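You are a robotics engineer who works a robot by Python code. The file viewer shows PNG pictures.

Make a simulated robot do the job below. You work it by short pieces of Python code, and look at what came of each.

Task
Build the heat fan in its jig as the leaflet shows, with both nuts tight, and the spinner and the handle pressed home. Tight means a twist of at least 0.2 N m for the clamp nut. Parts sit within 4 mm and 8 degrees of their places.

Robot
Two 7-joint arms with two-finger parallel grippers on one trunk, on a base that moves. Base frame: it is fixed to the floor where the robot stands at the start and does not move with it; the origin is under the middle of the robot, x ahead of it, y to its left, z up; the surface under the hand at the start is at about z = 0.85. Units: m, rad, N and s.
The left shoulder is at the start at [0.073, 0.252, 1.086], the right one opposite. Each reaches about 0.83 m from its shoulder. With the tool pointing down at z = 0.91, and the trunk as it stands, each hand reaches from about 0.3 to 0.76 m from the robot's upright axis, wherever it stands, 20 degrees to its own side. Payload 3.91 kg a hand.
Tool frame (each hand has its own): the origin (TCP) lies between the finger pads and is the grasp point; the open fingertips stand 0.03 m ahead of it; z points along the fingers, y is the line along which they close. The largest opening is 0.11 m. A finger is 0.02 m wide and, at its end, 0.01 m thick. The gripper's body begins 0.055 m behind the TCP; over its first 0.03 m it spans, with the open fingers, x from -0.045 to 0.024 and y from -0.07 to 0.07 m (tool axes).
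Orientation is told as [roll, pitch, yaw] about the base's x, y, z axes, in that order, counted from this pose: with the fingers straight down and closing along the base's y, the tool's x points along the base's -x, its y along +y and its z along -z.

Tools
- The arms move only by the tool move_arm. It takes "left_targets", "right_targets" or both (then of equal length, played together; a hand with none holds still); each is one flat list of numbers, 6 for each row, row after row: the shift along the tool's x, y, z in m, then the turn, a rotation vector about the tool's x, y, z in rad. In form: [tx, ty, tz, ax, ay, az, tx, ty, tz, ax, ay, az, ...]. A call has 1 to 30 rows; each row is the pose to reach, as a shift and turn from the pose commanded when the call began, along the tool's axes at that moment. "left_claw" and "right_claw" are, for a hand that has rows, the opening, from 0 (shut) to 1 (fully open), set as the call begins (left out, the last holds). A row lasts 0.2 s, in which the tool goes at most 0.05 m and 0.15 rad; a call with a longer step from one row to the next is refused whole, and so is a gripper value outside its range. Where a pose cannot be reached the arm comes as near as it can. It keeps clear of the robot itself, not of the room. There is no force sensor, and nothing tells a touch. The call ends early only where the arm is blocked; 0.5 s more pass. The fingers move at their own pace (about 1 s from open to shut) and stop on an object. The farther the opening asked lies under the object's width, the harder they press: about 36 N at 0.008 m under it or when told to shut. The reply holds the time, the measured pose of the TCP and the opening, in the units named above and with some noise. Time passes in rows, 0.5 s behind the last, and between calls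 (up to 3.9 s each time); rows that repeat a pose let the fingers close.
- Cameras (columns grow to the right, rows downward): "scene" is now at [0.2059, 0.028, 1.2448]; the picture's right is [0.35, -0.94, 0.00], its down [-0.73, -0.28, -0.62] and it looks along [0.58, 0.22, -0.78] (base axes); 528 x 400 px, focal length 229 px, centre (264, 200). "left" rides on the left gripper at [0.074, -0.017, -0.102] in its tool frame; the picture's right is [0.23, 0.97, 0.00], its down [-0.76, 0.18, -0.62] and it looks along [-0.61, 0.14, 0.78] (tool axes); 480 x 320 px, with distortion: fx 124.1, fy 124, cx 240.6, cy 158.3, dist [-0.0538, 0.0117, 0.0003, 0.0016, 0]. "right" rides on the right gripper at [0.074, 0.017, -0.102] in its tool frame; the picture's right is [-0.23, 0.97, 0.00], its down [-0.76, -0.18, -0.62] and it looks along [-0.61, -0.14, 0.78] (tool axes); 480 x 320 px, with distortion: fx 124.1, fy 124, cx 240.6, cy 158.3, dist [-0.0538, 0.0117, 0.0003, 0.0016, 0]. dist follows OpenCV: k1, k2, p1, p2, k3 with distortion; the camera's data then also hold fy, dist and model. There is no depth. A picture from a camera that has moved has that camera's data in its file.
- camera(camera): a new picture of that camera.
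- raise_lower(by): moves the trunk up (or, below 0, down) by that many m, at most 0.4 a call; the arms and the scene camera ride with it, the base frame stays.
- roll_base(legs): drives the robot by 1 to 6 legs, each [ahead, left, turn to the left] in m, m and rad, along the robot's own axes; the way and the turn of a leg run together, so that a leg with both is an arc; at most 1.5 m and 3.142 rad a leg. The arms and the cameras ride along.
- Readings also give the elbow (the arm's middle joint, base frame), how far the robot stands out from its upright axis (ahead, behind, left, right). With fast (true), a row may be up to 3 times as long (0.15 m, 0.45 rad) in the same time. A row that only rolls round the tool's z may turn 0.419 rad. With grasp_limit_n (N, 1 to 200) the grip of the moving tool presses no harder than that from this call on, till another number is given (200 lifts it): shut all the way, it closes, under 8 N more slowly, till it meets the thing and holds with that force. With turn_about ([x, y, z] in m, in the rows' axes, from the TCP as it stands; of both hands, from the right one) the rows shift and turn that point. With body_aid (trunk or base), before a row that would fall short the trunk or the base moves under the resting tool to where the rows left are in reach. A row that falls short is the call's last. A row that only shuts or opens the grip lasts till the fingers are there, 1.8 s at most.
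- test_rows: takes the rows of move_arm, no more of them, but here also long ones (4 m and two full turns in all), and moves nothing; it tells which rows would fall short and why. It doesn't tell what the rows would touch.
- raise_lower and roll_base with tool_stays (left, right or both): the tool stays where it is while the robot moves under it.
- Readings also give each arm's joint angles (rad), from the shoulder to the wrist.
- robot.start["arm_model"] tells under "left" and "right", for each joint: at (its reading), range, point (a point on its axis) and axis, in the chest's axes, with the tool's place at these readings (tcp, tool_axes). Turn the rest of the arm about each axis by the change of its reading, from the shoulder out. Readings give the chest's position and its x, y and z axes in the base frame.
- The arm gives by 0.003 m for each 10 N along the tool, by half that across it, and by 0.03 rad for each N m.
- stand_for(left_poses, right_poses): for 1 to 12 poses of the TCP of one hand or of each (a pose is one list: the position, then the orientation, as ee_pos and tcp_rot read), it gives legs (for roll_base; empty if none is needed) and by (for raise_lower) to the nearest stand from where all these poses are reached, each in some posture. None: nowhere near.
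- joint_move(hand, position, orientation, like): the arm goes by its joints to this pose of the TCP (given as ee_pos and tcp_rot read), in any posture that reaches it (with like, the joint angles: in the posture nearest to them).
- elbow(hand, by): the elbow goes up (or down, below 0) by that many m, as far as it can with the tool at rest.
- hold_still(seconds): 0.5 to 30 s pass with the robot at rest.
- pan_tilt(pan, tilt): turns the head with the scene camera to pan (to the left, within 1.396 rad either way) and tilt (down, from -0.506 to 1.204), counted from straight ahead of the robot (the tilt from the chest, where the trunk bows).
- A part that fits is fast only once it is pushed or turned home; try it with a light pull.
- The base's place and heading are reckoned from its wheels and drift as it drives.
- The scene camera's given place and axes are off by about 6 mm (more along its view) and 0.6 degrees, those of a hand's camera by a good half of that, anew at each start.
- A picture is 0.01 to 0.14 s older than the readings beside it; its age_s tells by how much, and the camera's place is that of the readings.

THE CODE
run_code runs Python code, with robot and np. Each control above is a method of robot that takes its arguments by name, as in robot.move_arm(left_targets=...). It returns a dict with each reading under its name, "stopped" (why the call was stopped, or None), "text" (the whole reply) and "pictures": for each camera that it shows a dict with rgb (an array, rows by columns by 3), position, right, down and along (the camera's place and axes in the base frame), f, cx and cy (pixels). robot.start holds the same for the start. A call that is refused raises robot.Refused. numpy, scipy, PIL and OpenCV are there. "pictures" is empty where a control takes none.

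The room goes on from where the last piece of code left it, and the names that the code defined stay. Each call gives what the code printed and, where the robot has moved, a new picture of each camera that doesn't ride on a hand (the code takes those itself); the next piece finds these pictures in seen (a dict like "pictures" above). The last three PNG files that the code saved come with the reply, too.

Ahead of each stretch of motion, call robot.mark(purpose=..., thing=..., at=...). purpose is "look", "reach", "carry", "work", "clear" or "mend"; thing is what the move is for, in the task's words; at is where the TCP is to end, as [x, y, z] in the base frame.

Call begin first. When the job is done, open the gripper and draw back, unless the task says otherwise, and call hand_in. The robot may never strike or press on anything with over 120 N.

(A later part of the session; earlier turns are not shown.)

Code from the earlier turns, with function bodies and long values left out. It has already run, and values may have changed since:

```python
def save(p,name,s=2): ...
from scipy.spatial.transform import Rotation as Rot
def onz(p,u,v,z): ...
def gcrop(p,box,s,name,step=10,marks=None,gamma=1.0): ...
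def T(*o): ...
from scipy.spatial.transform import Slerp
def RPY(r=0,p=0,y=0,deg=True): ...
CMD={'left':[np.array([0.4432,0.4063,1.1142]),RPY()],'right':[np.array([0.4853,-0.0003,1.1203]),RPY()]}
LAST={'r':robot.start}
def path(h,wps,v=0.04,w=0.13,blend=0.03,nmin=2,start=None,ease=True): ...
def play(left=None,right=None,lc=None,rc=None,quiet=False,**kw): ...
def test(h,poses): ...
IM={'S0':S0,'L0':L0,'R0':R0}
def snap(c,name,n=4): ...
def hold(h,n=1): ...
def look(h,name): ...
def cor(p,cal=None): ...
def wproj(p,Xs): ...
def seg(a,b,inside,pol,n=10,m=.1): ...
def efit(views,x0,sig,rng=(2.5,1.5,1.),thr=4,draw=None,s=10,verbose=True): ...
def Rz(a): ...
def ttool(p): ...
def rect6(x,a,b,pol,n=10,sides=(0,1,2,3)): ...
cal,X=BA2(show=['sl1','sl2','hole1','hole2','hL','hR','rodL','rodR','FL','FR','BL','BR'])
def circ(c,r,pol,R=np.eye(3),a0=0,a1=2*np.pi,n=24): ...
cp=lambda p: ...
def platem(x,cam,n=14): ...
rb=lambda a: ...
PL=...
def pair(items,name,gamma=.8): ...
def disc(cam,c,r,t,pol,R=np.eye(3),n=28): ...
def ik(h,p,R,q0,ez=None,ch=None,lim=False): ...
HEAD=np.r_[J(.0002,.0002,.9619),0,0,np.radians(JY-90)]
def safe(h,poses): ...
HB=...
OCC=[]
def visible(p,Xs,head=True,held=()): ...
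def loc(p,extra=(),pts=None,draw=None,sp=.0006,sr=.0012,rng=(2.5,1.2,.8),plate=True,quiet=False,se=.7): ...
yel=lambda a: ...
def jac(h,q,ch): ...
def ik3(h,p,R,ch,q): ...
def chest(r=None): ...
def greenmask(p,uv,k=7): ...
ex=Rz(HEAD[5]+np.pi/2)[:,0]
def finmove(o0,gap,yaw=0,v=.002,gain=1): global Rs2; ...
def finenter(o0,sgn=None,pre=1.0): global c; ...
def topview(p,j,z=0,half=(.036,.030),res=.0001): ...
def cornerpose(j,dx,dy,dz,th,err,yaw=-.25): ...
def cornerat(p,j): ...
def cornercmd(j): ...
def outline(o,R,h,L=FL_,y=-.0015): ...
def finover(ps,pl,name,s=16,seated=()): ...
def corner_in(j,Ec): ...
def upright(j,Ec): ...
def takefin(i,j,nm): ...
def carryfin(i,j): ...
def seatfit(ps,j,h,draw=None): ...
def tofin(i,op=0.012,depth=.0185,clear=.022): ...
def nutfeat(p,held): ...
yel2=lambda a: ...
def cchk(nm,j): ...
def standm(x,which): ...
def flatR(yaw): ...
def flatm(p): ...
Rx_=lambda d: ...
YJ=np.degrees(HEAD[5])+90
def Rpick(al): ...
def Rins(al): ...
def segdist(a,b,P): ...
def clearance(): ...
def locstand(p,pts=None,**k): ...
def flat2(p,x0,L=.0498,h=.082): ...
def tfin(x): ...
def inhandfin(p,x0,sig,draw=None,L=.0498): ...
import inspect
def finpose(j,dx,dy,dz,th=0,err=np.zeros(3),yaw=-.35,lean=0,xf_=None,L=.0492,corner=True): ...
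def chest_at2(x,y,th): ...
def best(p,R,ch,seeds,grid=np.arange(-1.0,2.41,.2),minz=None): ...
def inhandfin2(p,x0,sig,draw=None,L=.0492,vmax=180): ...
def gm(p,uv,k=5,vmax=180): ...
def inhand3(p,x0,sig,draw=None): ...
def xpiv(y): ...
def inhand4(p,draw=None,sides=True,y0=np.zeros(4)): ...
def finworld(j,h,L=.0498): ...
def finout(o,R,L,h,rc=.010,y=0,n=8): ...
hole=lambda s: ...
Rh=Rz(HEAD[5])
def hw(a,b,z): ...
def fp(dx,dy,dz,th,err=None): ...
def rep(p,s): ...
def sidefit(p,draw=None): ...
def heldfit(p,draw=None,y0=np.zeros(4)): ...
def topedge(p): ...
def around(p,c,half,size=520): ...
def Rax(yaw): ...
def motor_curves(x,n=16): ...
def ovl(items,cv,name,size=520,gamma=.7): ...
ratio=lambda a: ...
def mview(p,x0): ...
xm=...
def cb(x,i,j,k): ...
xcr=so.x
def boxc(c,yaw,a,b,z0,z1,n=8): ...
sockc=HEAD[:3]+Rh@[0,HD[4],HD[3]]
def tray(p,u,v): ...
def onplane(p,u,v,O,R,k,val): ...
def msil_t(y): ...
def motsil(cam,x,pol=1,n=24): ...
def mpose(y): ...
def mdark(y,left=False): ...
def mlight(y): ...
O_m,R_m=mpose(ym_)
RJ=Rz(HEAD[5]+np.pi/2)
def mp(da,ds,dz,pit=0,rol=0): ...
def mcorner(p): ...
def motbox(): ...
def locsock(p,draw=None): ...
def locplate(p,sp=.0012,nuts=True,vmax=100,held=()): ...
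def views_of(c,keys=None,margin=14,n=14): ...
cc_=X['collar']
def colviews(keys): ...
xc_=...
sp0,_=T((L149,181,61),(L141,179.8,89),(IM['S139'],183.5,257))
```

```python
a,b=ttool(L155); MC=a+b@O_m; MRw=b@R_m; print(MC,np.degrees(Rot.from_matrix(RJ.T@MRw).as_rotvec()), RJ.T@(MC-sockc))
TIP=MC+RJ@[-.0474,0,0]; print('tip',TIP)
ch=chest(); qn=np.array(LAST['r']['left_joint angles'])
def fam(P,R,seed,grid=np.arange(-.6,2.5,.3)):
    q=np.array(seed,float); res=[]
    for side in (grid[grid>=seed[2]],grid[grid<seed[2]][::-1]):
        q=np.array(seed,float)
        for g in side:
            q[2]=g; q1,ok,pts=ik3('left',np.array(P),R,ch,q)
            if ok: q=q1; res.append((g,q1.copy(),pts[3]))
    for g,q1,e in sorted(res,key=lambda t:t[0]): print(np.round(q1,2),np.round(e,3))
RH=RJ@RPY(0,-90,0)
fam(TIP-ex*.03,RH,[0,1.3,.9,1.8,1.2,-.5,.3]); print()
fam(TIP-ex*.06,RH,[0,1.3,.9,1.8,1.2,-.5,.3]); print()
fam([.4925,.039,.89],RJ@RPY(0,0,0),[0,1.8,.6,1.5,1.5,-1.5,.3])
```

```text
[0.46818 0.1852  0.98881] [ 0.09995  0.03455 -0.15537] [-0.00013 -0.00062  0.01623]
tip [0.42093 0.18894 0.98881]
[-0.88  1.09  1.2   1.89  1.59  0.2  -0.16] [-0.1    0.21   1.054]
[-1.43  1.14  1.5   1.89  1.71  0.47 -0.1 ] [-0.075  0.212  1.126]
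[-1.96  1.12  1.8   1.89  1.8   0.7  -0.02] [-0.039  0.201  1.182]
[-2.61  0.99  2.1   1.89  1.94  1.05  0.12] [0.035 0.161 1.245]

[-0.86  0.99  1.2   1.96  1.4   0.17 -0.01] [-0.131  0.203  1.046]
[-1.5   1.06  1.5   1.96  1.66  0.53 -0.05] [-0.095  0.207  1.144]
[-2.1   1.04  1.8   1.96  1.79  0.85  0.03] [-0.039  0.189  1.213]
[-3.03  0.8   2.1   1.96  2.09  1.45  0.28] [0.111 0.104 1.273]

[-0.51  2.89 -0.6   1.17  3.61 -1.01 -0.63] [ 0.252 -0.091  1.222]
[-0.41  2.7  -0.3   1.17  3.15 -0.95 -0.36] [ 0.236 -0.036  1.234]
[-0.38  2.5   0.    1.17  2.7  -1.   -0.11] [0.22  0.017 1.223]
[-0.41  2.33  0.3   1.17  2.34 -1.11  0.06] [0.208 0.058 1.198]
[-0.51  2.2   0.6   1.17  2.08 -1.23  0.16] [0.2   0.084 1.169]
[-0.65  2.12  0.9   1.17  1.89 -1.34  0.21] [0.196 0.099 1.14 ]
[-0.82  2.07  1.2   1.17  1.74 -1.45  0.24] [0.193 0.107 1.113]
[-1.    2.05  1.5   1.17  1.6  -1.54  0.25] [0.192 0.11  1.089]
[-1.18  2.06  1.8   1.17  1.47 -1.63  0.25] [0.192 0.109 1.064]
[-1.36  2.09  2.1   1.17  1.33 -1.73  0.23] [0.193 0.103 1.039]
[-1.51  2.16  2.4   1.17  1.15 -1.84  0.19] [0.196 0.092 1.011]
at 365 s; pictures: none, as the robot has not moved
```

```python
def fam2(P,R,seed,zs):
    q=np.array(seed,float)
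    for z in zs:
        q1,e=ik('left',np.array(P),R,q,ez=z,ch=ch); q=q1; print(round(z,2),np.round(q1,2),np.round(jac('left',q1,ch)[3][3],3),'%.4f'%e)
for d in (.015,.06):
    fam2(TIP-ex*d,RH,[-.88,1.09,1.2,1.89,1.59,.2,-.16],np.arange(1.06,.84,-.03)); print()
    fam2(TIP-ex*d,RH,[-.88,1.09,1.2,1.89,1.59,.2,-.16],np.arange(1.09,1.2,.03)); print()
# what the arm's own solver says for the whole round trip
Pc=np.array([.4925,.039,.8905]); Rc=RJ@RPY(0,0,0)
pp=path('left',[(CMD['left'][0]+[-.03,0,.03],None),((.45,.07,1.0),Rc),(Pc,Rc),((.45,.06,.97),RJ@RPY(0,-15,0)),(TIP-ex*.06,RH),(TIP,RH)]); print(len(pp)); t=test('left',pp); print({k:v for k,v in t.items() if k not in('text','pictures')})
```

```text
1.06 [-0.91  1.14  1.21  1.86  1.66  0.23 -0.2 ] [-0.084  0.213  1.06 ] 0.0000
1.03 [-0.7   1.1   1.1   1.86  1.63  0.12 -0.25] [-0.089  0.209  1.03 ] 0.0000
1.0 [-0.51  1.05  1.02  1.86  1.71  0.01 -0.4 ] [-0.092  0.202  1.   ] 0.0001
0.97 [-0.35  0.99  0.97  1.86  1.52 -0.1  -0.29] [-0.091  0.193  0.97 ] 0.0000
0.94 [-0.2   0.93  0.93  1.86  1.49 -0.21 -0.34] [-0.087  0.18   0.94 ] 0.0000
0.91 [-0.05  0.86  0.91  1.86  1.45 -0.33 -0.38] [-0.079  0.165  0.91 ] 0.0000
0.88 [ 0.09  0.79  0.91  1.86  1.41 -0.46 -0.43] [-0.066  0.145  0.88 ] 0.0000
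0.85 [ 0.25  0.7   0.92  1.86  1.35 -0.62 -0.49] [-0.045  0.119  0.85 ] 0.0000

1.09 [-1.15  1.17  1.35  1.86  1.69  0.34 -0.16] [-0.075  0.215  1.09 ] 0.0000
1.12 [-1.42  1.18  1.51  1.86  1.73  0.45 -0.12] [-0.063  0.213  1.12 ] 0.0000
1.15 [-1.71  1.18  1.69  1.86  1.77  0.56 -0.08] [-0.047  0.209  1.15 ] 0.0000
1.18 [-2.02  1.15  1.87  1.86  1.82  0.69 -0.03] [-0.026  0.2    1.18 ] 0.0000

1.06 [-0.94  1.    1.23  1.96  1.47  0.22 -0.04] [-0.129  0.206  1.06 ] 0.0000
1.03 [-0.77  0.97  1.17  1.96  1.28  0.11  0.08] [-0.134  0.2    1.03 ] 0.0000
1.0 [-0.61  0.92  1.12  1.96  0.06  0.04  1.24] [-0.136  0.193  1.   ] 0.0004
0.97 [-0.47  0.88  1.08  1.96 -1.28  0.11  2.51] [-0.135  0.184  0.97 ] 0.0001
0.94 [-0.33  0.83  1.05  1.96 -1.47  0.23  2.64] [-0.131  0.172  0.94 ] 0.0000
0.91 [-0.19  0.77  1.04  1.96 -1.57  0.35  2.66] [-0.122  0.157  0.91 ] 0.0000
0.88 [-0.05  0.71  1.03  1.96 -1.63  0.48  2.65] [-0.109  0.139  0.88 ] 0.0000
0.85 [ 0.1   0.64  1.04  1.96 -1.7   0.62  2.63] [-0.088  0.116  0.85 ] 0.0000

1.09 [-1.12  1.03  1.31  1.96  1.56  0.33 -0.07] [-0.12   0.208  1.09 ] 0.0000
1.12 [-1.32  1.05  1.41  1.96  1.62  0.44 -0.06] [-0.108  0.209  1.12 ] 0.0000
1.15 [-1.55  1.07  1.52  1.96  1.67  0.56 -0.04] [-0.091  0.207  1.15 ] 0.0000
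1.18 [-1.8   1.06  1.65  1.96  1.73  0.69 -0.01] [-0.07   0.201  1.18 ] 0.0000

24
every row is in reach
{'stopped': None, 'every row is in reach': ''}
at 365 s; pictures: scene
```

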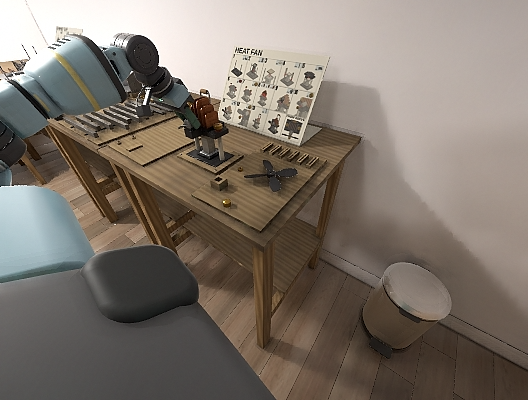

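```python
hubc=X['hub']
for it in views_of(hubc,n=25,margin=30): print(round(it[0]*1e3,2),*it[1:])
pair([around(IM['L90'],hubc,60,720),around(IM['S70'],hubc,60,720)],'a.png',gamma=.6)
pair([around(IM['L153'],hubc,72,720),around(IM['L134'],hubc,60,720)],'b.png',gamma=.5)
```

```text
1.89 S71 [364. 240.] [0.26 0.03 1.23]
1.89 S73 [363. 241.] [0.26 0.03 1.23]
1.9 S77 [363. 241.] [0.26 0.03 1.23]
1.9 S70 [363. 241.] [0.26 0.03 1.23]
1.93 S51 [362. 242.] [0.26 0.03 1.24]
1.93 S56 [362. 242.] [0.26 0.03 1.24]
1.94 S58 [361. 242.] [0.26 0.03 1.24]
1.94 S48 [361. 242.] [0.26 0.03 1.24]
1.96 S38 [360. 243.] [0.26 0.03 1.25]
1.96 S39 [360. 243.] [0.26 0.03 1.25]
1.97 S43 [360. 243.] [0.26 0.03 1.25]
2.04 S27 [365. 219.] [0.21 0.03 1.24]
2.04 S28 [365. 219.] [0.21 0.03 1.24]
2.04 S12 [365. 219.] [0.21 0.03 1.24]
2.05 S21 [365. 219.] [0.21 0.03 1.24]
2.05 S16 [364. 219.] [0.21 0.03 1.24]
2.06 L150 [176. 151.] [0.28 0.04 0.97]
2.07 S37 [364. 220.] [0.21 0.03 1.24]
2.08 S35 [363. 220.] [0.21 0.03 1.25]
2.08 S31 [363. 221.] [0.21 0.03 1.25]
2.08 S29 [363. 221.] [0.21 0.03 1.25]
2.09 S33 [363. 221.] [0.21 0.03 1.25]
2.09 S30 [363. 220.] [0.21 0.03 1.25]
2.09 S88 [286. 235.] [ 0.22 -0.2   1.25]
2.11 S79 [286. 236.] [ 0.22 -0.2   1.25]
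at 365 s; pictures: a.png, b.png
```

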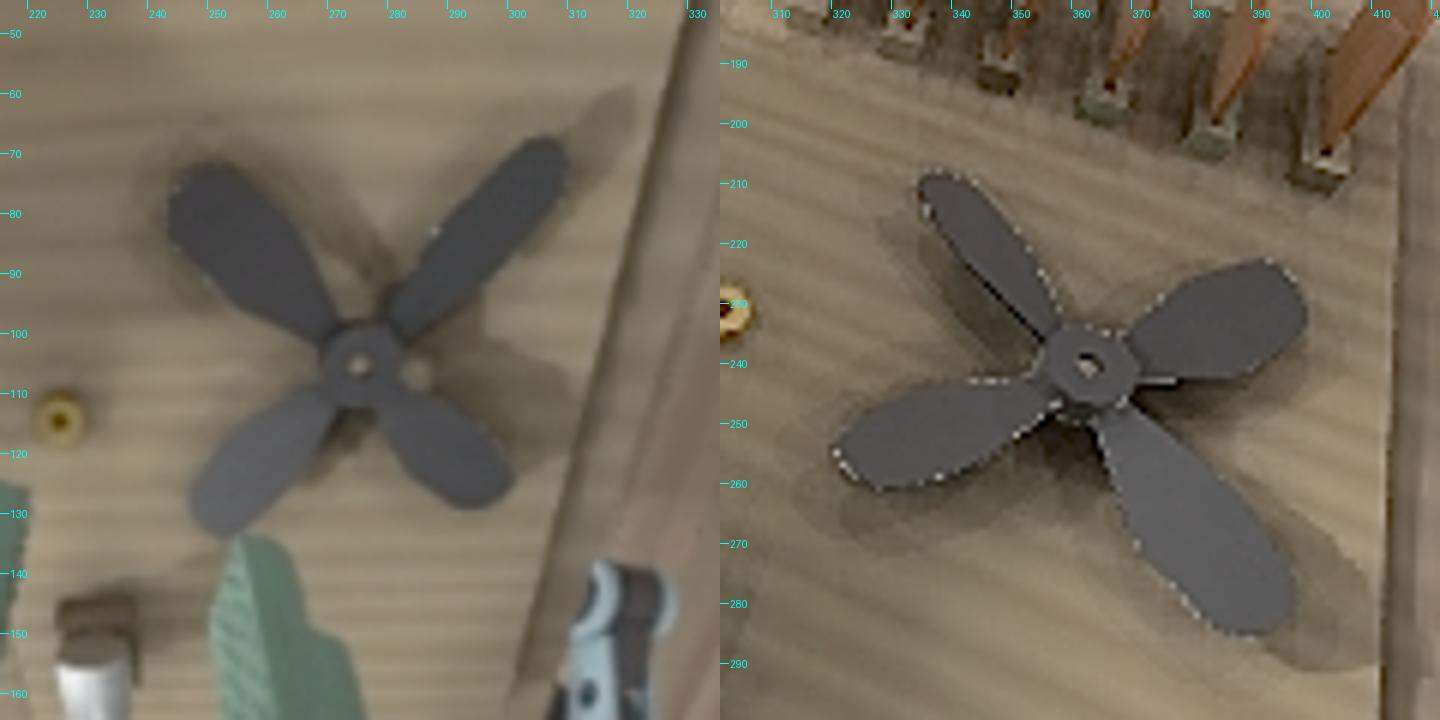

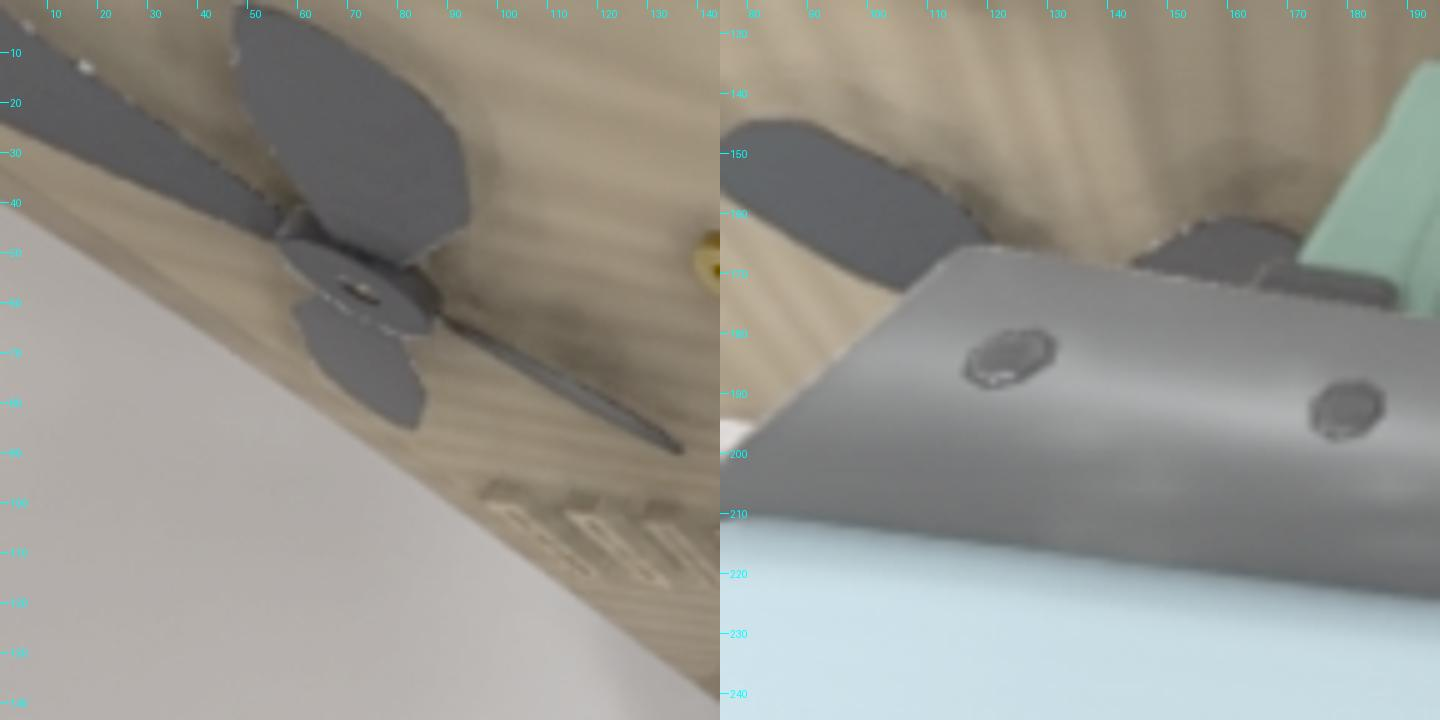

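```python
from scipy.interpolate import CubicSpline
for k,uv in (('L90',[(249,74),(308,68),(298,127),(251,133)]),('S70',[(336,209),(397,226),(394,283),(321,257)])):
    for u,v in uv:
        q=onz(cor(IM[k]),u,v,.878)-hubc; print(k,round(np.linalg.norm(q[:2]),4),round(np.degrees(np.arctan2(q[1],q[0])),1))
def blade2d(x,t):
    r=np.array([.014,.03,.045,.06,.072,x[13]-.0025,x[13]]); w=np.r_[x[7:13],0]
    Pq=np.vstack([np.c_[r,w],np.c_[r,-w][-2::-1]]); d=np.r_[0,np.cumsum([.016,.016,.015,.012,.011,.008,.008,.011,.012,.015,.016,.016])]
    return CubicSpline(d/d[-1],Pq)(t)
def blades(x,t=np.linspace(.06,.94,22),frame=None):
    out=[]
    for k in range(4):
        R=Rz(x[4]+k*np.pi/2)@Rot.from_rotvec([x[5],0,0]).as_matrix(); c=np.array([0,0,x[6]])
        f=lambda q:c+np.c_[q,np.zeros(len(q))]@R.T
        A=blade2d(x,t);B=blade2d(x,t+1e-4); tg=(B-A)/np.linalg.norm(B-A,axis=1)[:,None]; I=A+.003*np.c_[tg[:,1],-tg[:,0]]
        out.append(np.c_[f(A),f(B),f(I),np.ones(len(t))])
    M=np.vstack(out); o,R=frame if frame is not None else (x[:3],np.eye(3))
    for k in (0,3,6): M[:,k:k+3]=M[:,k:k+3]@R.T+o
    return M
xr=np.array([.501,-.0645,.883,.014,np.radians(28),np.radians(25),-.005,.007,.011,.015,.016,.014,.008,.084])
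for b_ in (25,-25):
    xr[5]=np.radians(b_); ovl([(IM[k],hubc,h_) for k,h_ in (('L90',45),('S70',52),('L153',72))],[blades(xr)[:,:3],circ(xr[:3],xr[3],0)[:,:3]],'a.png' if b_>0 else 'b.png')
```

```text
L90 0.0748 38.2
L90 0.0767 -45.6
L90 0.0754 -137.8
L90 0.0775 135.5
S70 0.0779 43.8
S70 0.0801 -45.2
S70 0.0767 -136.0
S70 0.0802 130.4
at 365 s; pictures: a.png, b.png
```

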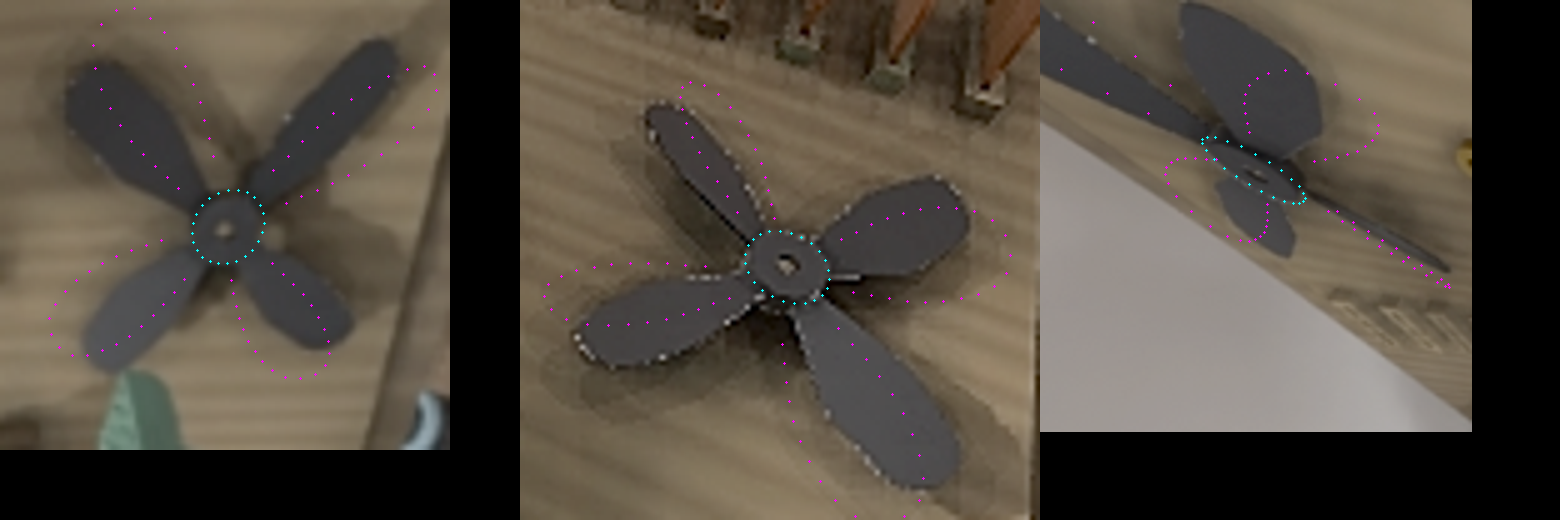

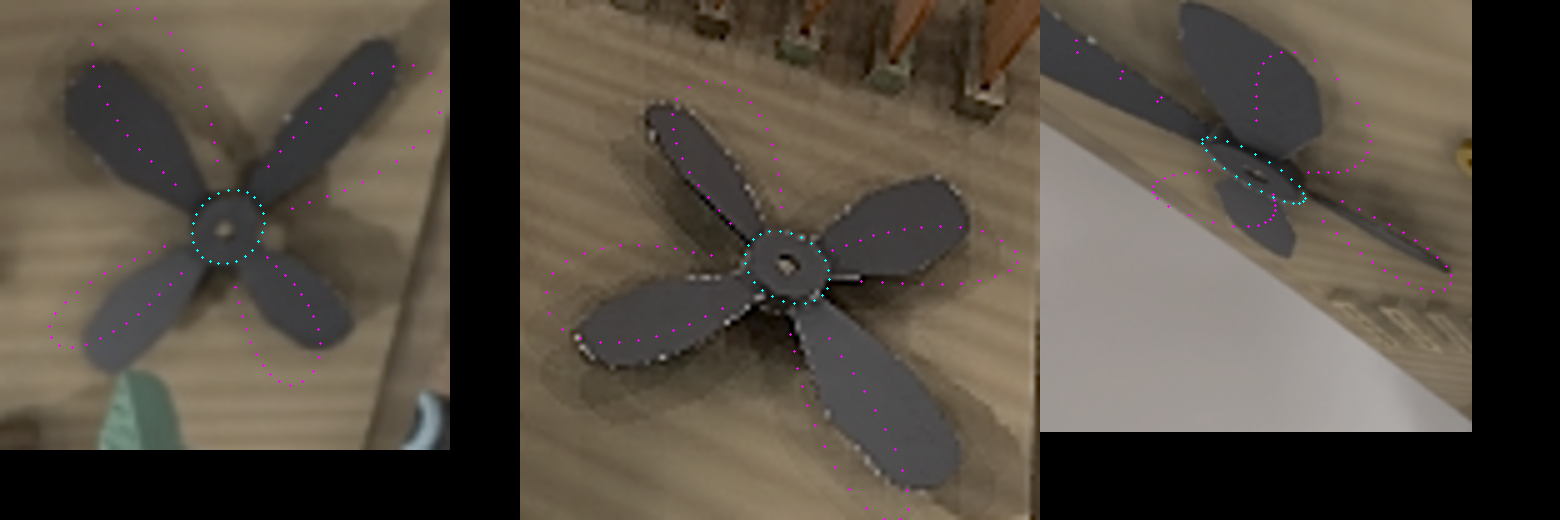

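```python
xr=np.array([.501,-.0645,.883,.0135,np.radians(43),np.radians(25),-.005,.006,.011,.015,.015,.012,.007,.079])
def rv(k):
    p=IM[k]; M=blades(xr); uv=wproj(p,M[:,:3]); m=visible(p,M[:,:3])&(greenmask(p,uv,7) if p['cam']!='scene' else True)
    if k=='L141': m&=uv[:,1]<118
    return (p,rb,lambda x:blades(x)[m])
xr=efit([rv(k) for k in ('L90','S70','L141','S139','L153','L149')],xr,[.002,.002,.0001,.0001,.1,.2,.003,.003,.003,.003,.003,.003,.003,.003],rng=(3,2,1.5,1),thr=2.5,draw='a.png')
print(np.degrees(xr[4:6]))
```

```text
fit [ 0.50065 -0.06433  0.883    0.0135   0.72412  0.31856 -0.00428  0.00544  0.01104  0.01505  0.01427  0.01178  0.00757  0.07858] sd [0.00006 0.00006 0.0001  0.0001  0.00076 0.00491 0.00012 0.00083 0.0001  0.0001  0.00008 0.00011 0.00034 0.00014] n [70, 77, 40, 75, 64, 37] rms px 0.41
[41.48921 18.25237]
at 365 s; pictures: a.png
```

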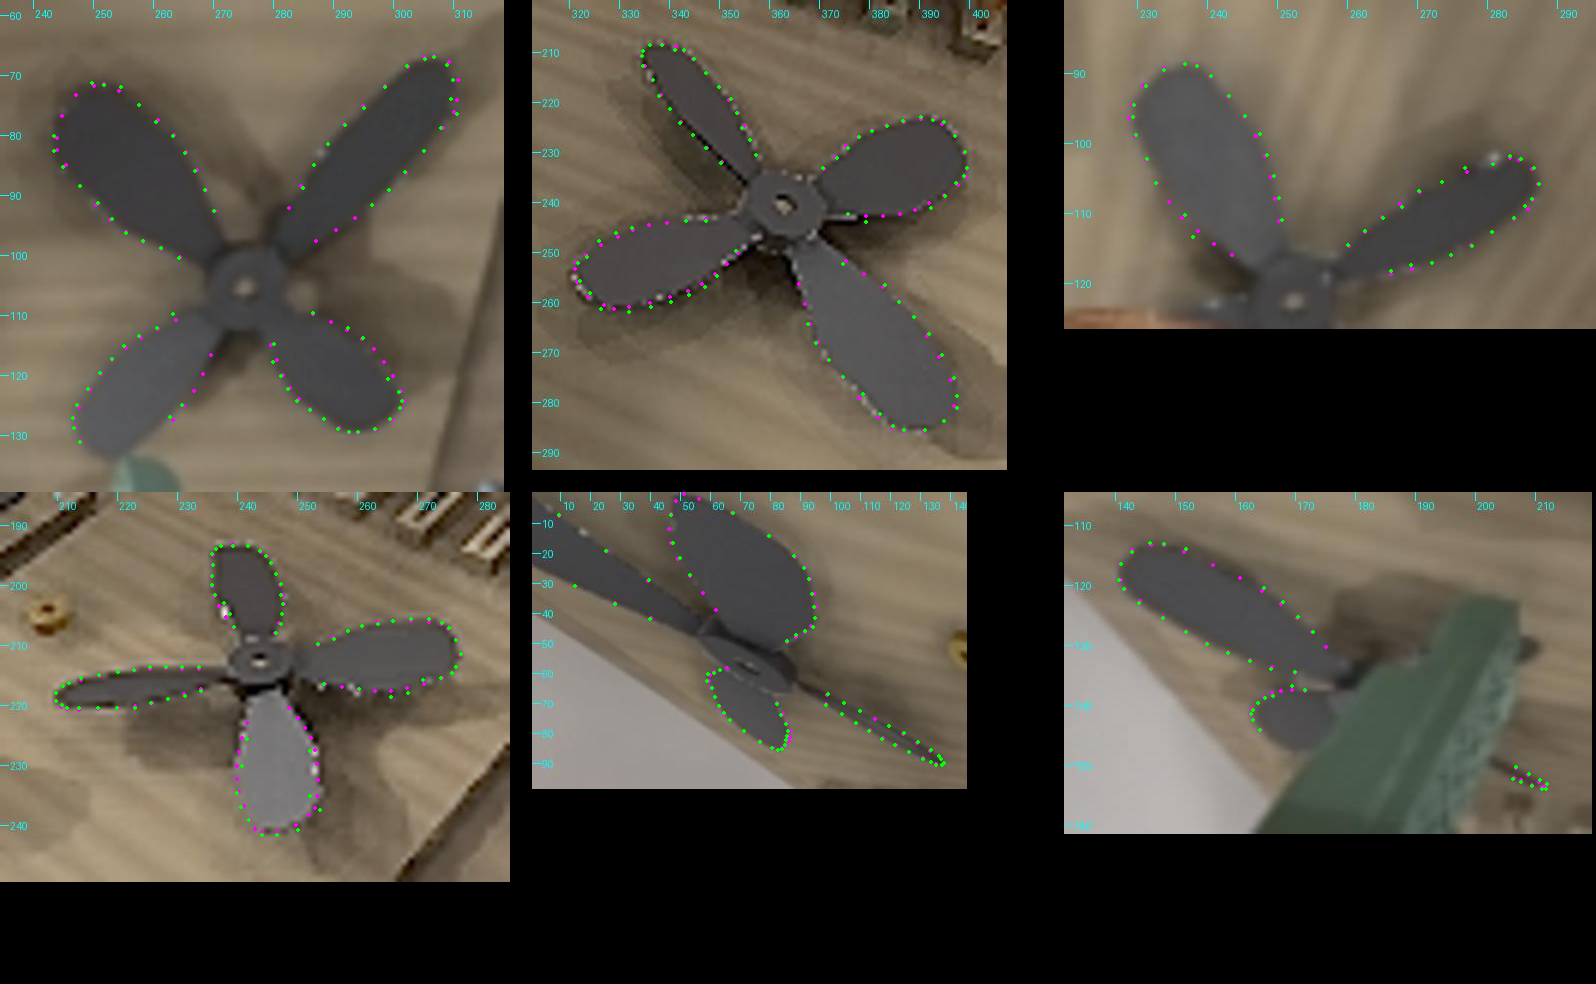

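```python
def boxpts(o,R,lo,hi,step=.006):
    g=[np.linspace(l,h,max(2,int((h-l)/step)+1)) for l,h in zip(lo,hi)]; P_=np.array(np.meshgrid(*g)).reshape(3,-1).T
    m=np.any((np.abs(P_-lo)<1e-9)|(np.abs(P_-hi)<1e-9),axis=1); return P_[m]@R.T+o
OB={'head':np.vstack([boxpts(HEAD[:3],Rh,np.array(lo),np.array(hi)) for lo,hi in HB]),
    'fins':np.vstack([boxpts(o,R,np.array(lo),np.array(hi)) for o,R,lo,hi in OCC]),
    'motor':np.vstack([circ(MC+ex*d,.014,0,Rax(np.radians(YJ)),n=16)[:,:3] for d in (-.016,0,.016)]),
    'shaft':np.array([MC-ex*d for d in np.linspace(.016,.0474,8)]),
    'rotor':blades(xr)[:,:3],'cradle':boxpts(np.r_[xcr[:2],0],Rz(xm[3]),np.array([-.016,-.016,.86]),np.array([.016,.016,.885])),
    'spinner':boxpts(sp0*[1,1,0],np.eye(3),np.array([-.01,-.01,.86]),np.array([.01,.01,.875]))}
def gboxes(op): 
    o=op/2; return {'f+':([-.011,o,-.055],[.011,o+.017,.03]),'f-':([-.011,-o-.017,-.055],[.011,-o,.03]),'body':([-.045,-.075,-.14],[.03,.075,-.055]),'cam':([.04,-.045,-.135],[.1,.01,-.08])}
def gclear(poses,op,skip=(),top=4):
    res={}
    for i,(P_,R_) in enumerate(poses):
        for k,Q in OB.items():
            if k in skip: continue
            q=(Q-P_)@R_
            for g,(lo,hi) in gboxes(op).items():
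                d=np.linalg.norm(np.maximum(0,np.maximum(np.array(lo)-q,q-np.array(hi))),axis=1).min()
                if d<res.get((k,g),(9,))[0]: res[(k,g)]=(d,i)
        for g,(lo,hi) in gboxes(op).items():
            d=(boxpts(P_,R_,np.array(lo),np.array(hi),1)[:,2]).min()-.86
            if d<res.get(('table',g),(9,))[0]: res[('table',g)]=(d,i)
    print([(k,round(v[0]*1e3,1),v[1]) for k,v in sorted(res.items(),key=lambda t:t[1][0])[:top]])
COL=np.array([.49244,.03924,.8678])
Rc=Rz(np.radians(YJ+90))@RPY(0,0,0); Pcol=np.r_[COL[:2],.8903]
P0,R0_=CMD['left']; Rmid=Slerp([0,1],Rot.from_matrix([R0_,Rc]))(.8).as_matrix()
pp=path('left',[(P0-R0_[:,2]*.04,R0_),((.478,.05,1.0),Rmid),(Pcol+[0,0,.06],Rc),(Pcol+[0,0,.022],Rc)],v=.036,w=.135,blend=.025)
print(len(pp)); test('left',pp); gclear(pp,.04,top=10); gclear([(Pcol,Rc)],.03,top=6)
```

```text
16
every row is in reach
[(('motor', 'f+'), np.float64(0.0), 3), (('motor', 'f-'), np.float64(6.1), 0), (('shaft', 'f+'), np.float64(7.1), 3), (('fins', 'f-'), np.float64(15.0), 3), (('fins', 'f+'), np.float64(15.0), 0), (('head', 'f-'), np.float64(15.4), 0), (('head', 'f+'), np.float64(15.9), 0), (('shaft', 'f-'), np.float64(19.5), 0), (('table', 'f+'), np.float64(22.3), 15), (('table', 'f-'), np.float64(22.3), 15)]
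[(('table', 'f+'), np.float64(0.3), 0), (('table', 'f-'), np.float64(0.3), 0), (('fins', 'body'), np.float64(29.0), 0), (('head', 'body'), np.float64(29.7), 0), (('rotor', 'f+'), np.float64(33.0), 0), (('rotor', 'f-'), np.float64(41.1), 0)]
at 365 s; pictures: scene
```

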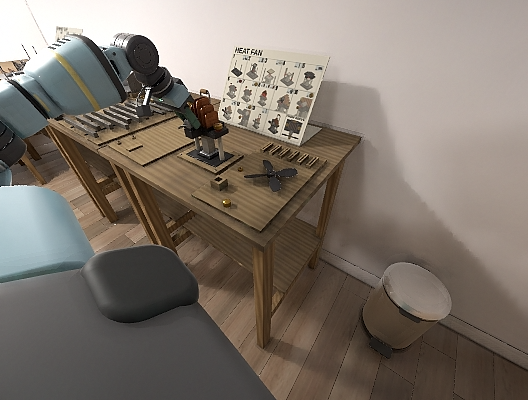

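```python
sl_=Slerp([0,1],Rot.from_matrix([R0_,Rc]))
pp=path('left',[(P0-R0_[:,2]*.05,R0_),((.452,.11,1.05),sl_(.35).as_matrix()),((.485,.045,.99),sl_(.85).as_matrix()),(Pcol+[0,0,.05],Rc),(Pcol+[0,0,.022],Rc)],v=.036,w=.135,blend=.02)
print(len(pp)); gclear(pp,.04,top=8); safe('left',pp)
robot.mark(purpose='clear',thing='motor',at=[float(v) for v in P0-R0_[:,2]*.05])
r=play(left=hold('left'),lc=.040,quiet=True)
p=look('left','L156'); locplate(p)
x0=np.r_[MC+[0,0,.0005],np.radians(YJ),.014,.0158,.0315,.0027]
M=motsil(cp(p),x0); uv=wproj(p,M[:,:3])
pair([(L155,(210,95,270,165),12),(p,(210,95,270,165),12)],'a.png',gamma=.5)
```

```text
16
[(('motor', 'f-'), np.float64(6.1), 0), (('motor', 'f+'), np.float64(7.5), 0), (('fins', 'f+'), np.float64(15.0), 0), (('head', 'f-'), np.float64(15.4), 0), (('fins', 'f-'), np.float64(15.7), 0), (('head', 'f+'), np.float64(15.9), 0), (('shaft', 'f-'), np.float64(19.5), 0), (('shaft', 'f+'), np.float64(21.0), 0)]
L156 tool [0.45942 0.18648 1.00315] [  0.69 -30.    -4.93] cmd-err mm [-0.9  0.2 -0.2] rot [-0.0026 -0.0055  0.0108]
L156 shift [ 0.4 -0.6  0.7] [-0.0003  0.0001 -0.0001] n [49, 5] med px 0.06 
  true tool [0.45981 0.18589 1.00385] [  0.67 -30.    -4.92] minus cmd [-0.5 -0.4  0.5]
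at 366 s; pictures: scene, a.png
```

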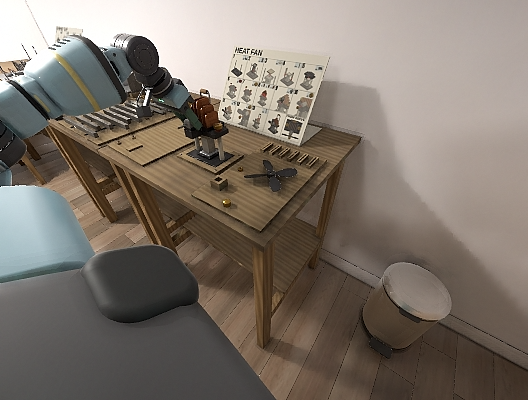

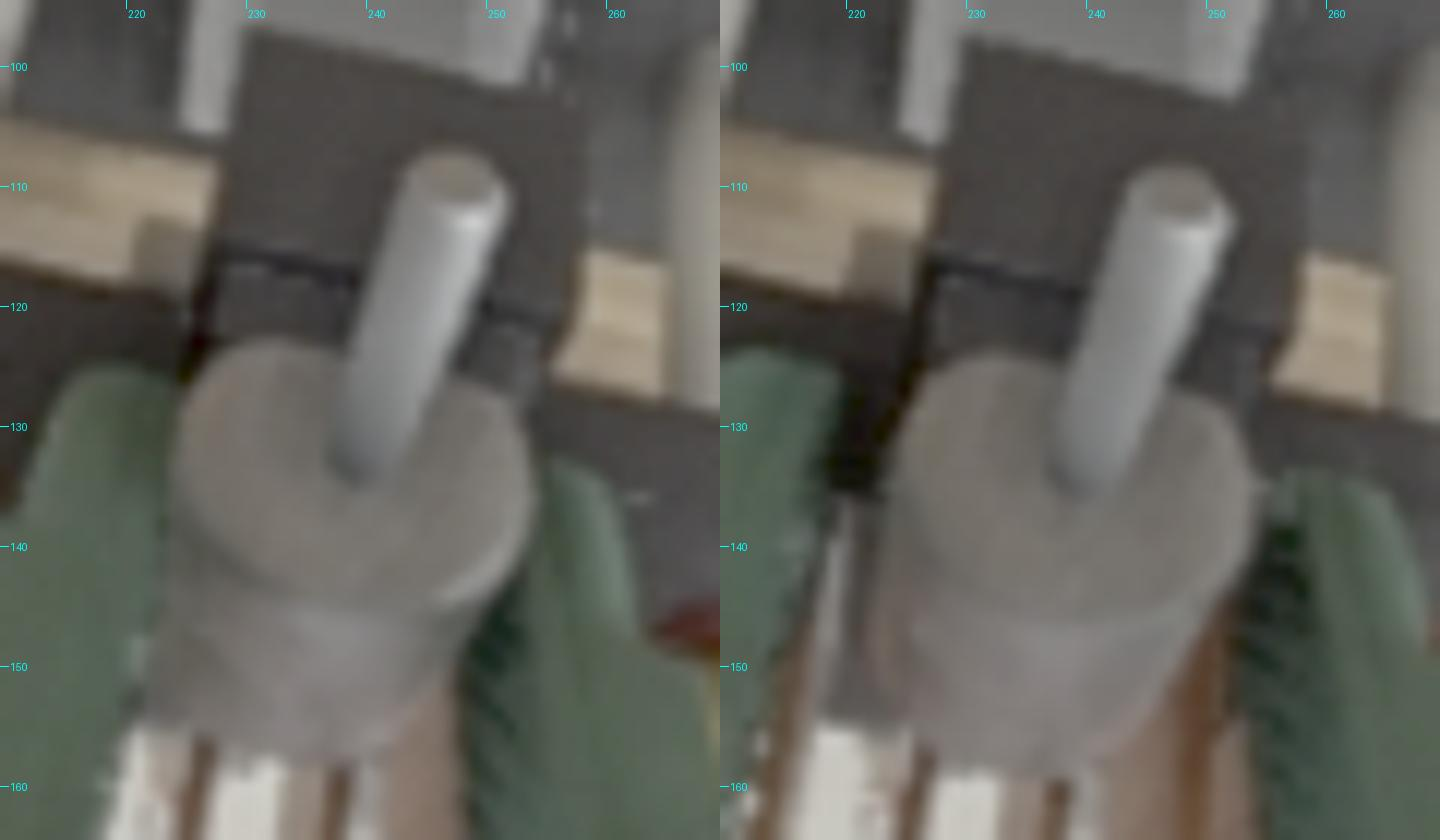

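```python
for z in (.9888,.9894): print(z,RJ.T@(onz(cor(L156),247.6,110.8,z)-sockc)*1e3)
robot.mark(purpose='reach',thing='collar',at=[float(v) for v in Pcol])
r=play(left=pp); clearance()
p=look('left','L157'); save(p,'a.png',3); s=snap('scene','S157'); gcrop(s,(170,90,270,190),10,'b.png',gamma=.8)
```

```text
0.9888 [-48.46373  -1.04111  16.21138]
0.9894 [-49.09682  -1.15283  16.81138]
left pos [0.4935 0.0405 0.9135] err mm [1.1 1.3 1.2] rot err [-0.005 -0.007  0.008] open 0.0395 q [-0.483, 2.178, 0.663, 1.173, 2.039, -1.299, 1.754]
t 369.1 stopped None chest [-0.1306, -0.3617, 1.0949] base [-0.1812, -0.3489, -0.246]
elbow [0.194 0.09  1.171] wrist [0.491 0.041 1.104] forearm axis to fins 0.141
L157 tool [0.49367 0.04112 0.91383] [-0.43  0.35 86.03] cmd-err mm [1.2 1.9 1.5] rot [-0.0066 -0.007   0.0097]
at 369 s; pictures: scene, a.png, b.png
```

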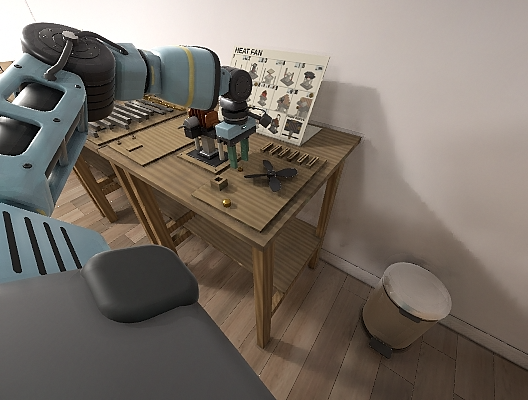

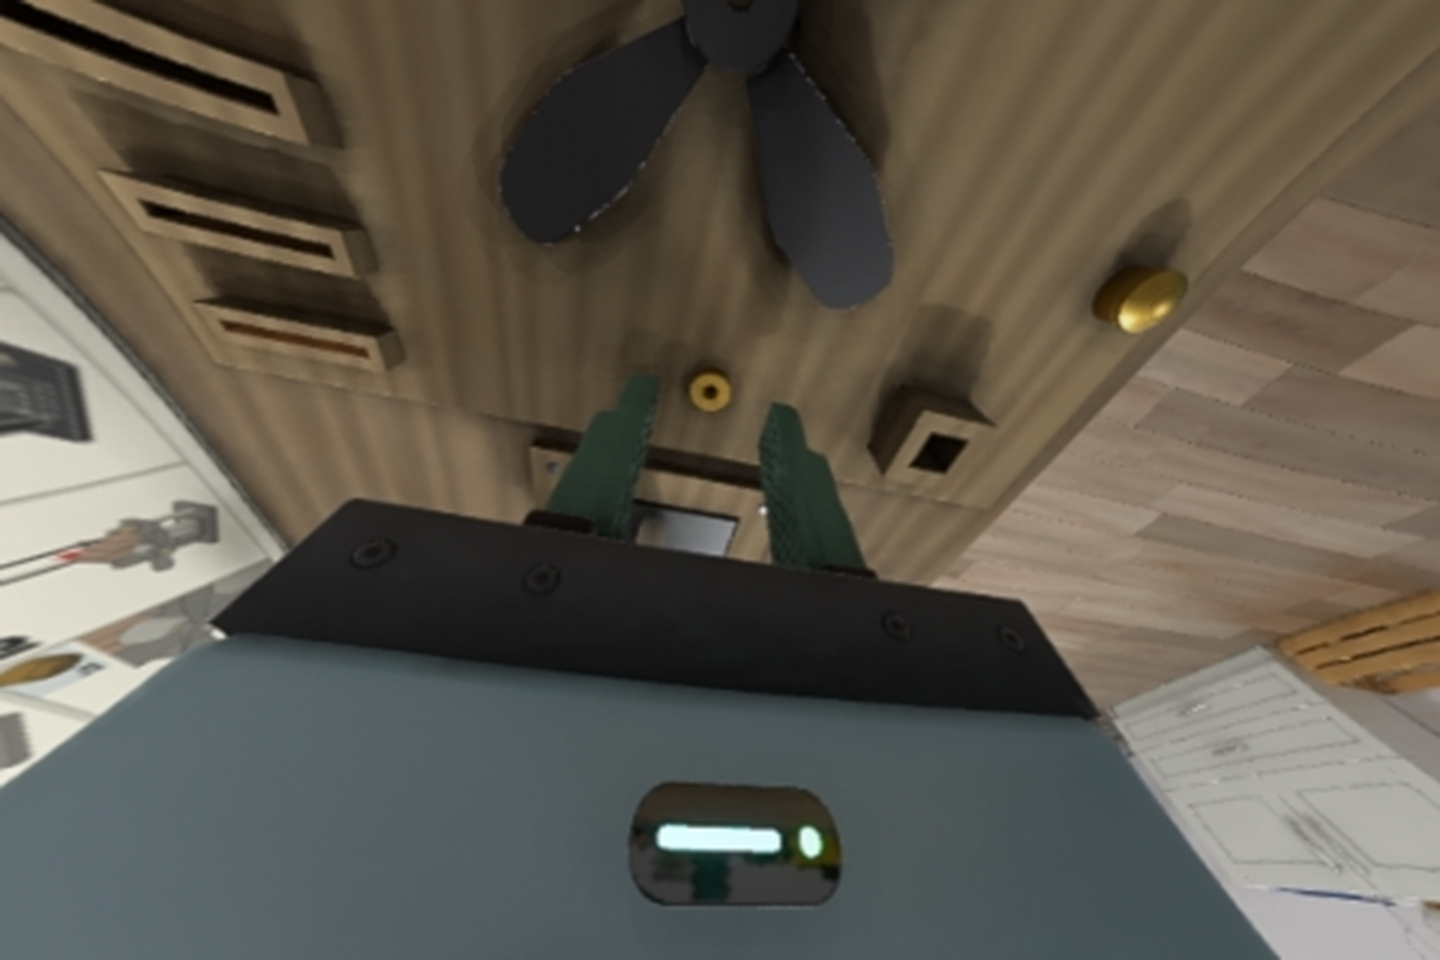

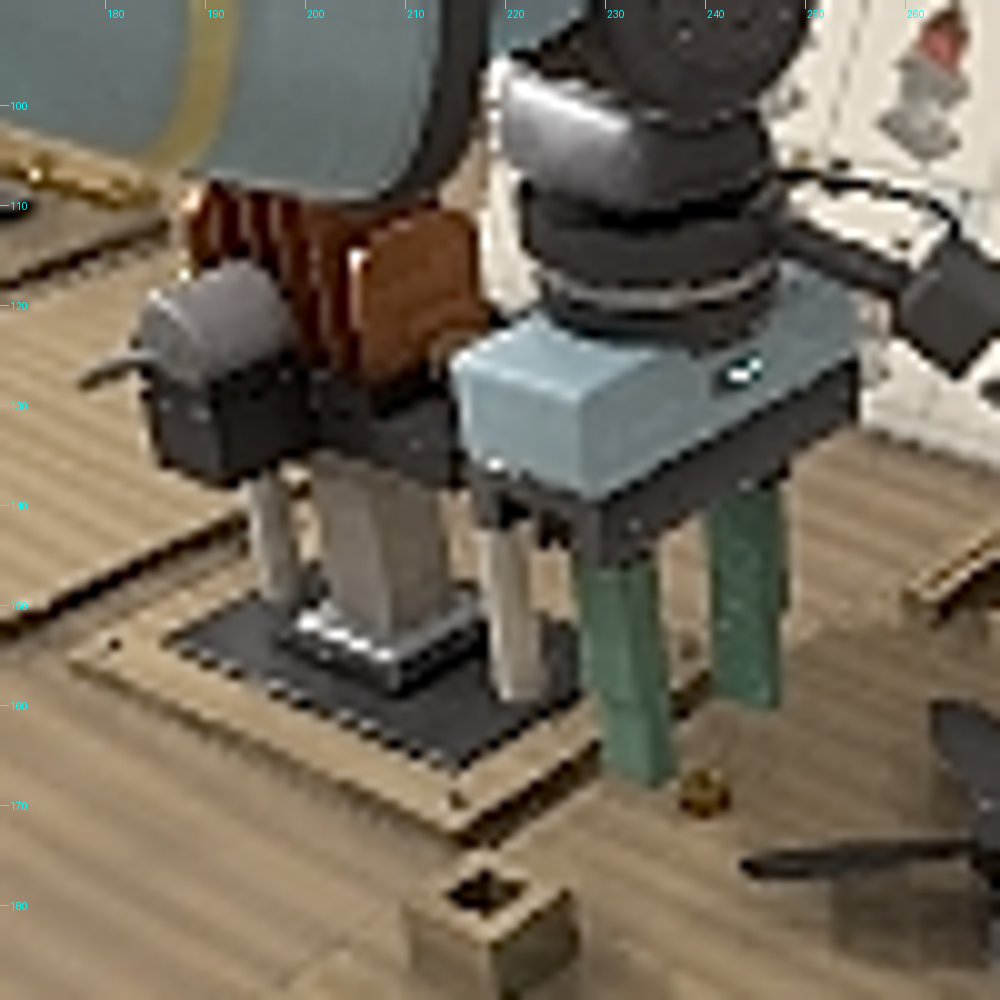

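```python
p=L157
Mb=blades(xr); uv=wproj(p,Mb[:,:3]); Mb=Mb[(uv[:,1]>8)&(uv[:,1]<120)&(uv[:,0]>100)&(uv[:,0]<350)]
Mp=platem(PL,cp(p),24); uv=wproj(p,Mp[:,:3]); Mp=Mp[visible(p,Mp[:,:3])&greenmask(p,uv,5)&(uv[:,1]<178)]
Mc=np.vstack([circ(COL,.0029,1,n=12)])
Mh=rect6 if False else None
loc(p,[(rb,Mb),(rb,Mp),('g',Mc)],plate=False,sp=.0015,sr=.0015,rng=(2.5,1.2,1))
a,b=ttool(p); print('collar in tool',b.T@(COL-a))
pair([(p,(222,115,252,145),22),(p,(215,0,280,45),14)],'a.png',gamma=.5)
gcrop(p,(150,0,320,185),6,'b.png',gamma=.6,marks=wproj(p,np.vstack([Mb,Mp,circ(COL,.0085,1)])[:,:3]))
xx=efit([(p,yel2,lambda x:circ(np.r_[x[:2],COL[2]],x[2],-1,n=24)),(p,'g',lambda x:circ(np.r_[x[:2],COL[2]],x[3],1,n=12))],[*COL[:2],.0085,.003],[.002,.002,.002,.001],rng=(1.5,1,1))
```

```text
L157 shift [-2.5 -1.1 -0.2] [0.     0.0002 0.0001] n [27, 6, 12] med px 0.17 
  true tool [0.49114 0.03998 0.91359] [-0.41  0.35 86.04] minus cmd [-1.3  0.7  1.3]
collar in tool [ 0.00037 -0.00102  0.0458 ]
fit [0.49266 0.03945 0.00811 0.00302] sd [0.00008 0.00008 0.00007 0.0001 ] n [24, 12] rms px 0.09
at 369 s; pictures: a.png, b.png
```

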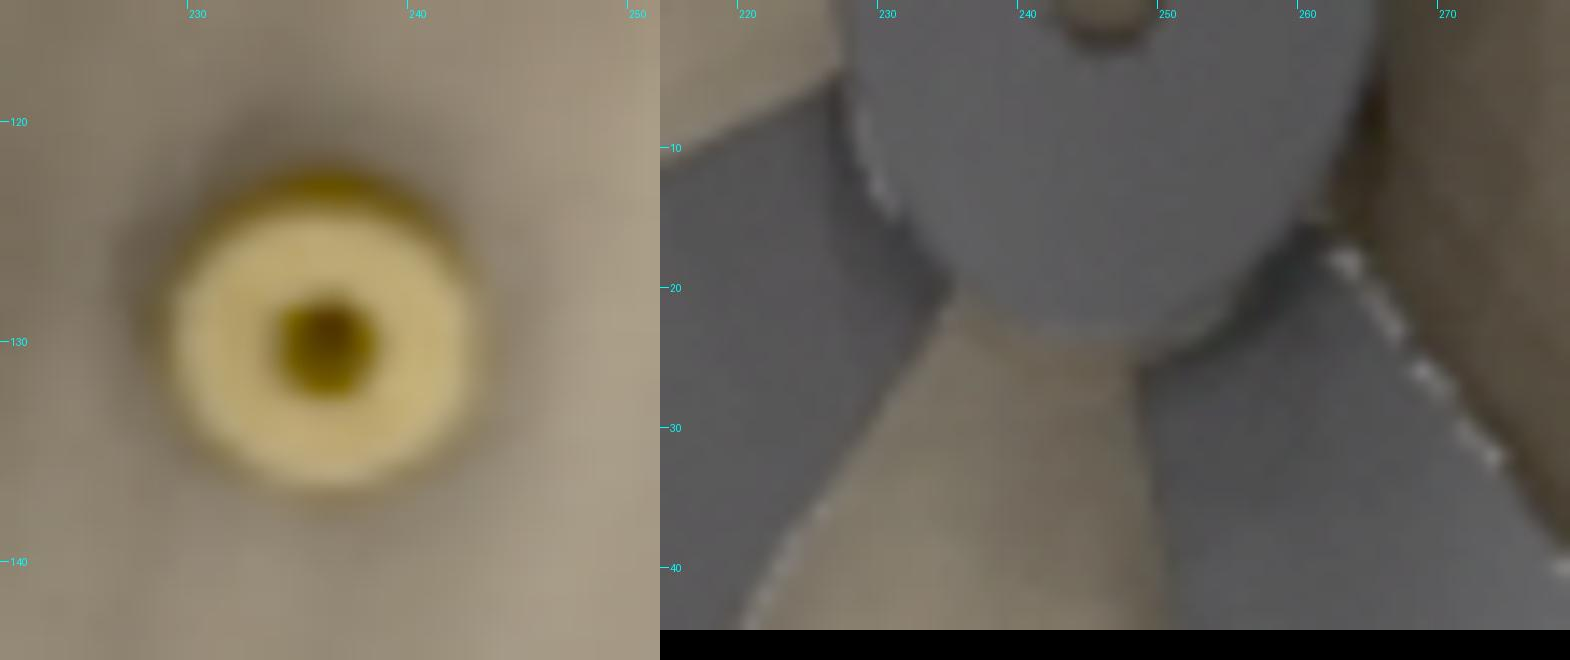

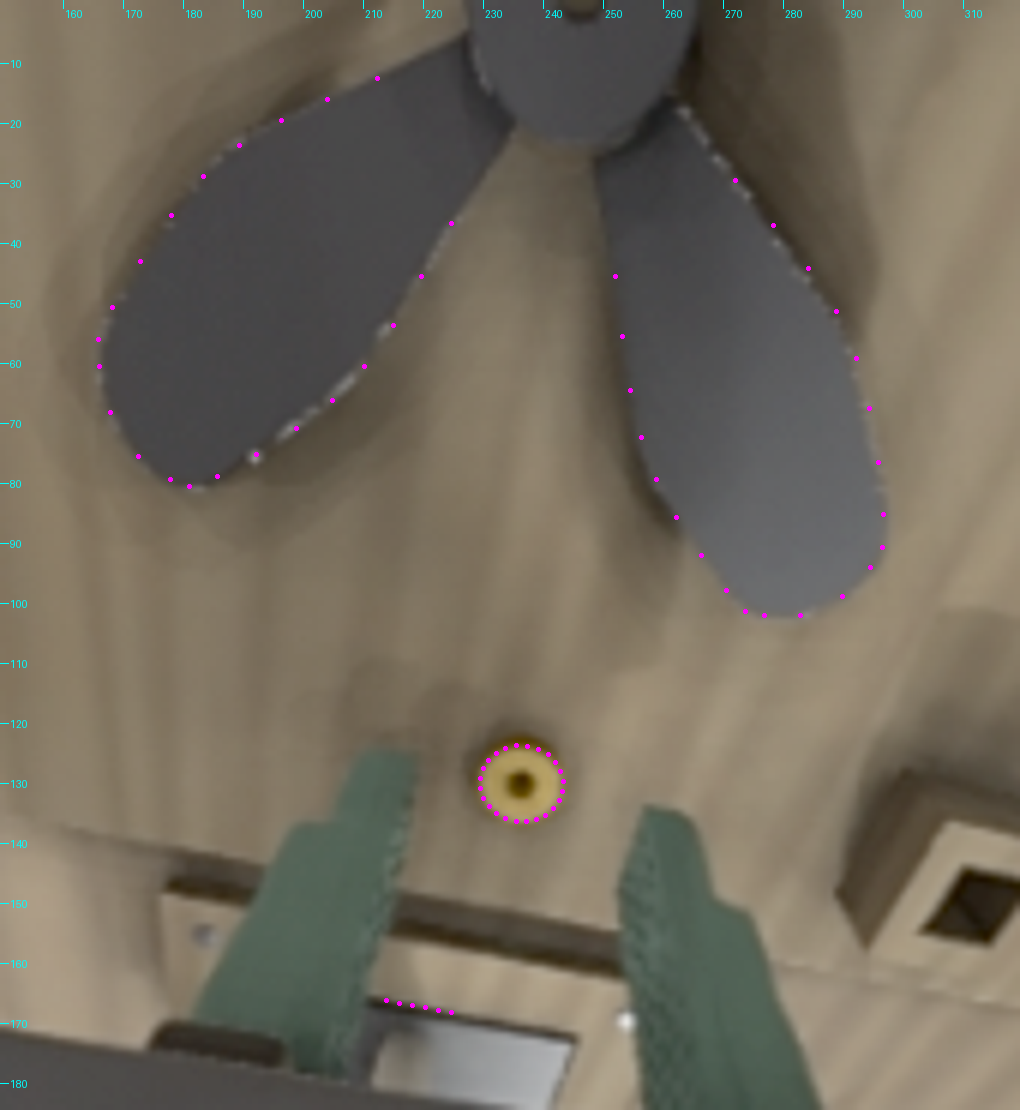

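```python
COL=np.array([.4926,.0394,.8678])
E1=np.array([-.0013,.0007,.0013]); ER1=Rot.from_rotvec([-.006,-.007,0]).as_matrix()
Pt=np.r_[COL[:2],.8902]-Rc@[0,-.00035,0]
r=play(left=path('left',[(Pt-E1,ER1.T@Rc)],v=.009),lc=.026)
p=look('left','L158')
def loccol(p,col=True):
    Mb=blades(xr); uv=wproj(p,Mb[:,:3]); Mb=Mb[(uv[:,1]>8)&(uv[:,1]<120)&(uv[:,0]>100)&(uv[:,0]<350)]
    f=lambda a,s_:np.r_[xm[:2],0]+Rz(xm[3])@[a,s_-.0002,.8843]
    Mk=np.vstack([seg(f(*A),f(*B),f((A[0]+B[0])/4,(A[1]+B[1])/4),1,5,.2) for A,B in (((-.0089,-.0089),(.0089,-.0089)),((.0089,-.0089),(.0089,.0089)),((.0089,.0089),(-.0089,.0089)),((-.0089,.0089),(-.0089,-.0089)))])
    loc(p,[(rb,Mb),('g',Mk)]+([('g',circ(COL,.003,1,n=12))] if col else []),plate=False,sp=.0012,sr=.0015,rng=(2.5,1.2,1))
loccol(p); a,b=ttool(p); print('collar top in tool',b.T@(COL-a))
gcrop(p,(205,115,270,170),20,'a.png',gamma=.6,step=5,marks=wproj(p,np.vstack([circ(COL,.0083,1),circ(COL*[1,1,0]+[0,0,.86],.0083,1)])[:,:3]))
```

```text
left pos [0.4947 0.0387 0.889 ] err mm [ 1.1 -0.   0.1] rot err [-0.003 -0.008  0.01 ] open 0.0259 q [-0.538, 2.19, 0.661, 1.162, 2.04, -1.253, 1.754]
t 370.6 stopped None chest [-0.1308, -0.3617, 1.0949] base [-0.1812, -0.3489, -0.246]
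L158 tool [0.4958  0.03981 0.88898] [-0.17 -0.18 85.95] cmd-err mm [2.3 1.1 0.1] rot [-0.0031 -0.0103  0.0081]
L158 shift [-2.7 -1.   0. ] [-0.0001  0.0003  0.0001] n [27, 20, 12] med px 0.19 
  true tool [0.49305 0.03877 0.88897] [-0.16 -0.17 85.95] minus cmd [-0.5  0.   0.1]
collar top in tool [-0.00054  0.00056  0.02117]
at 371 s; pictures: scene, a.png
```

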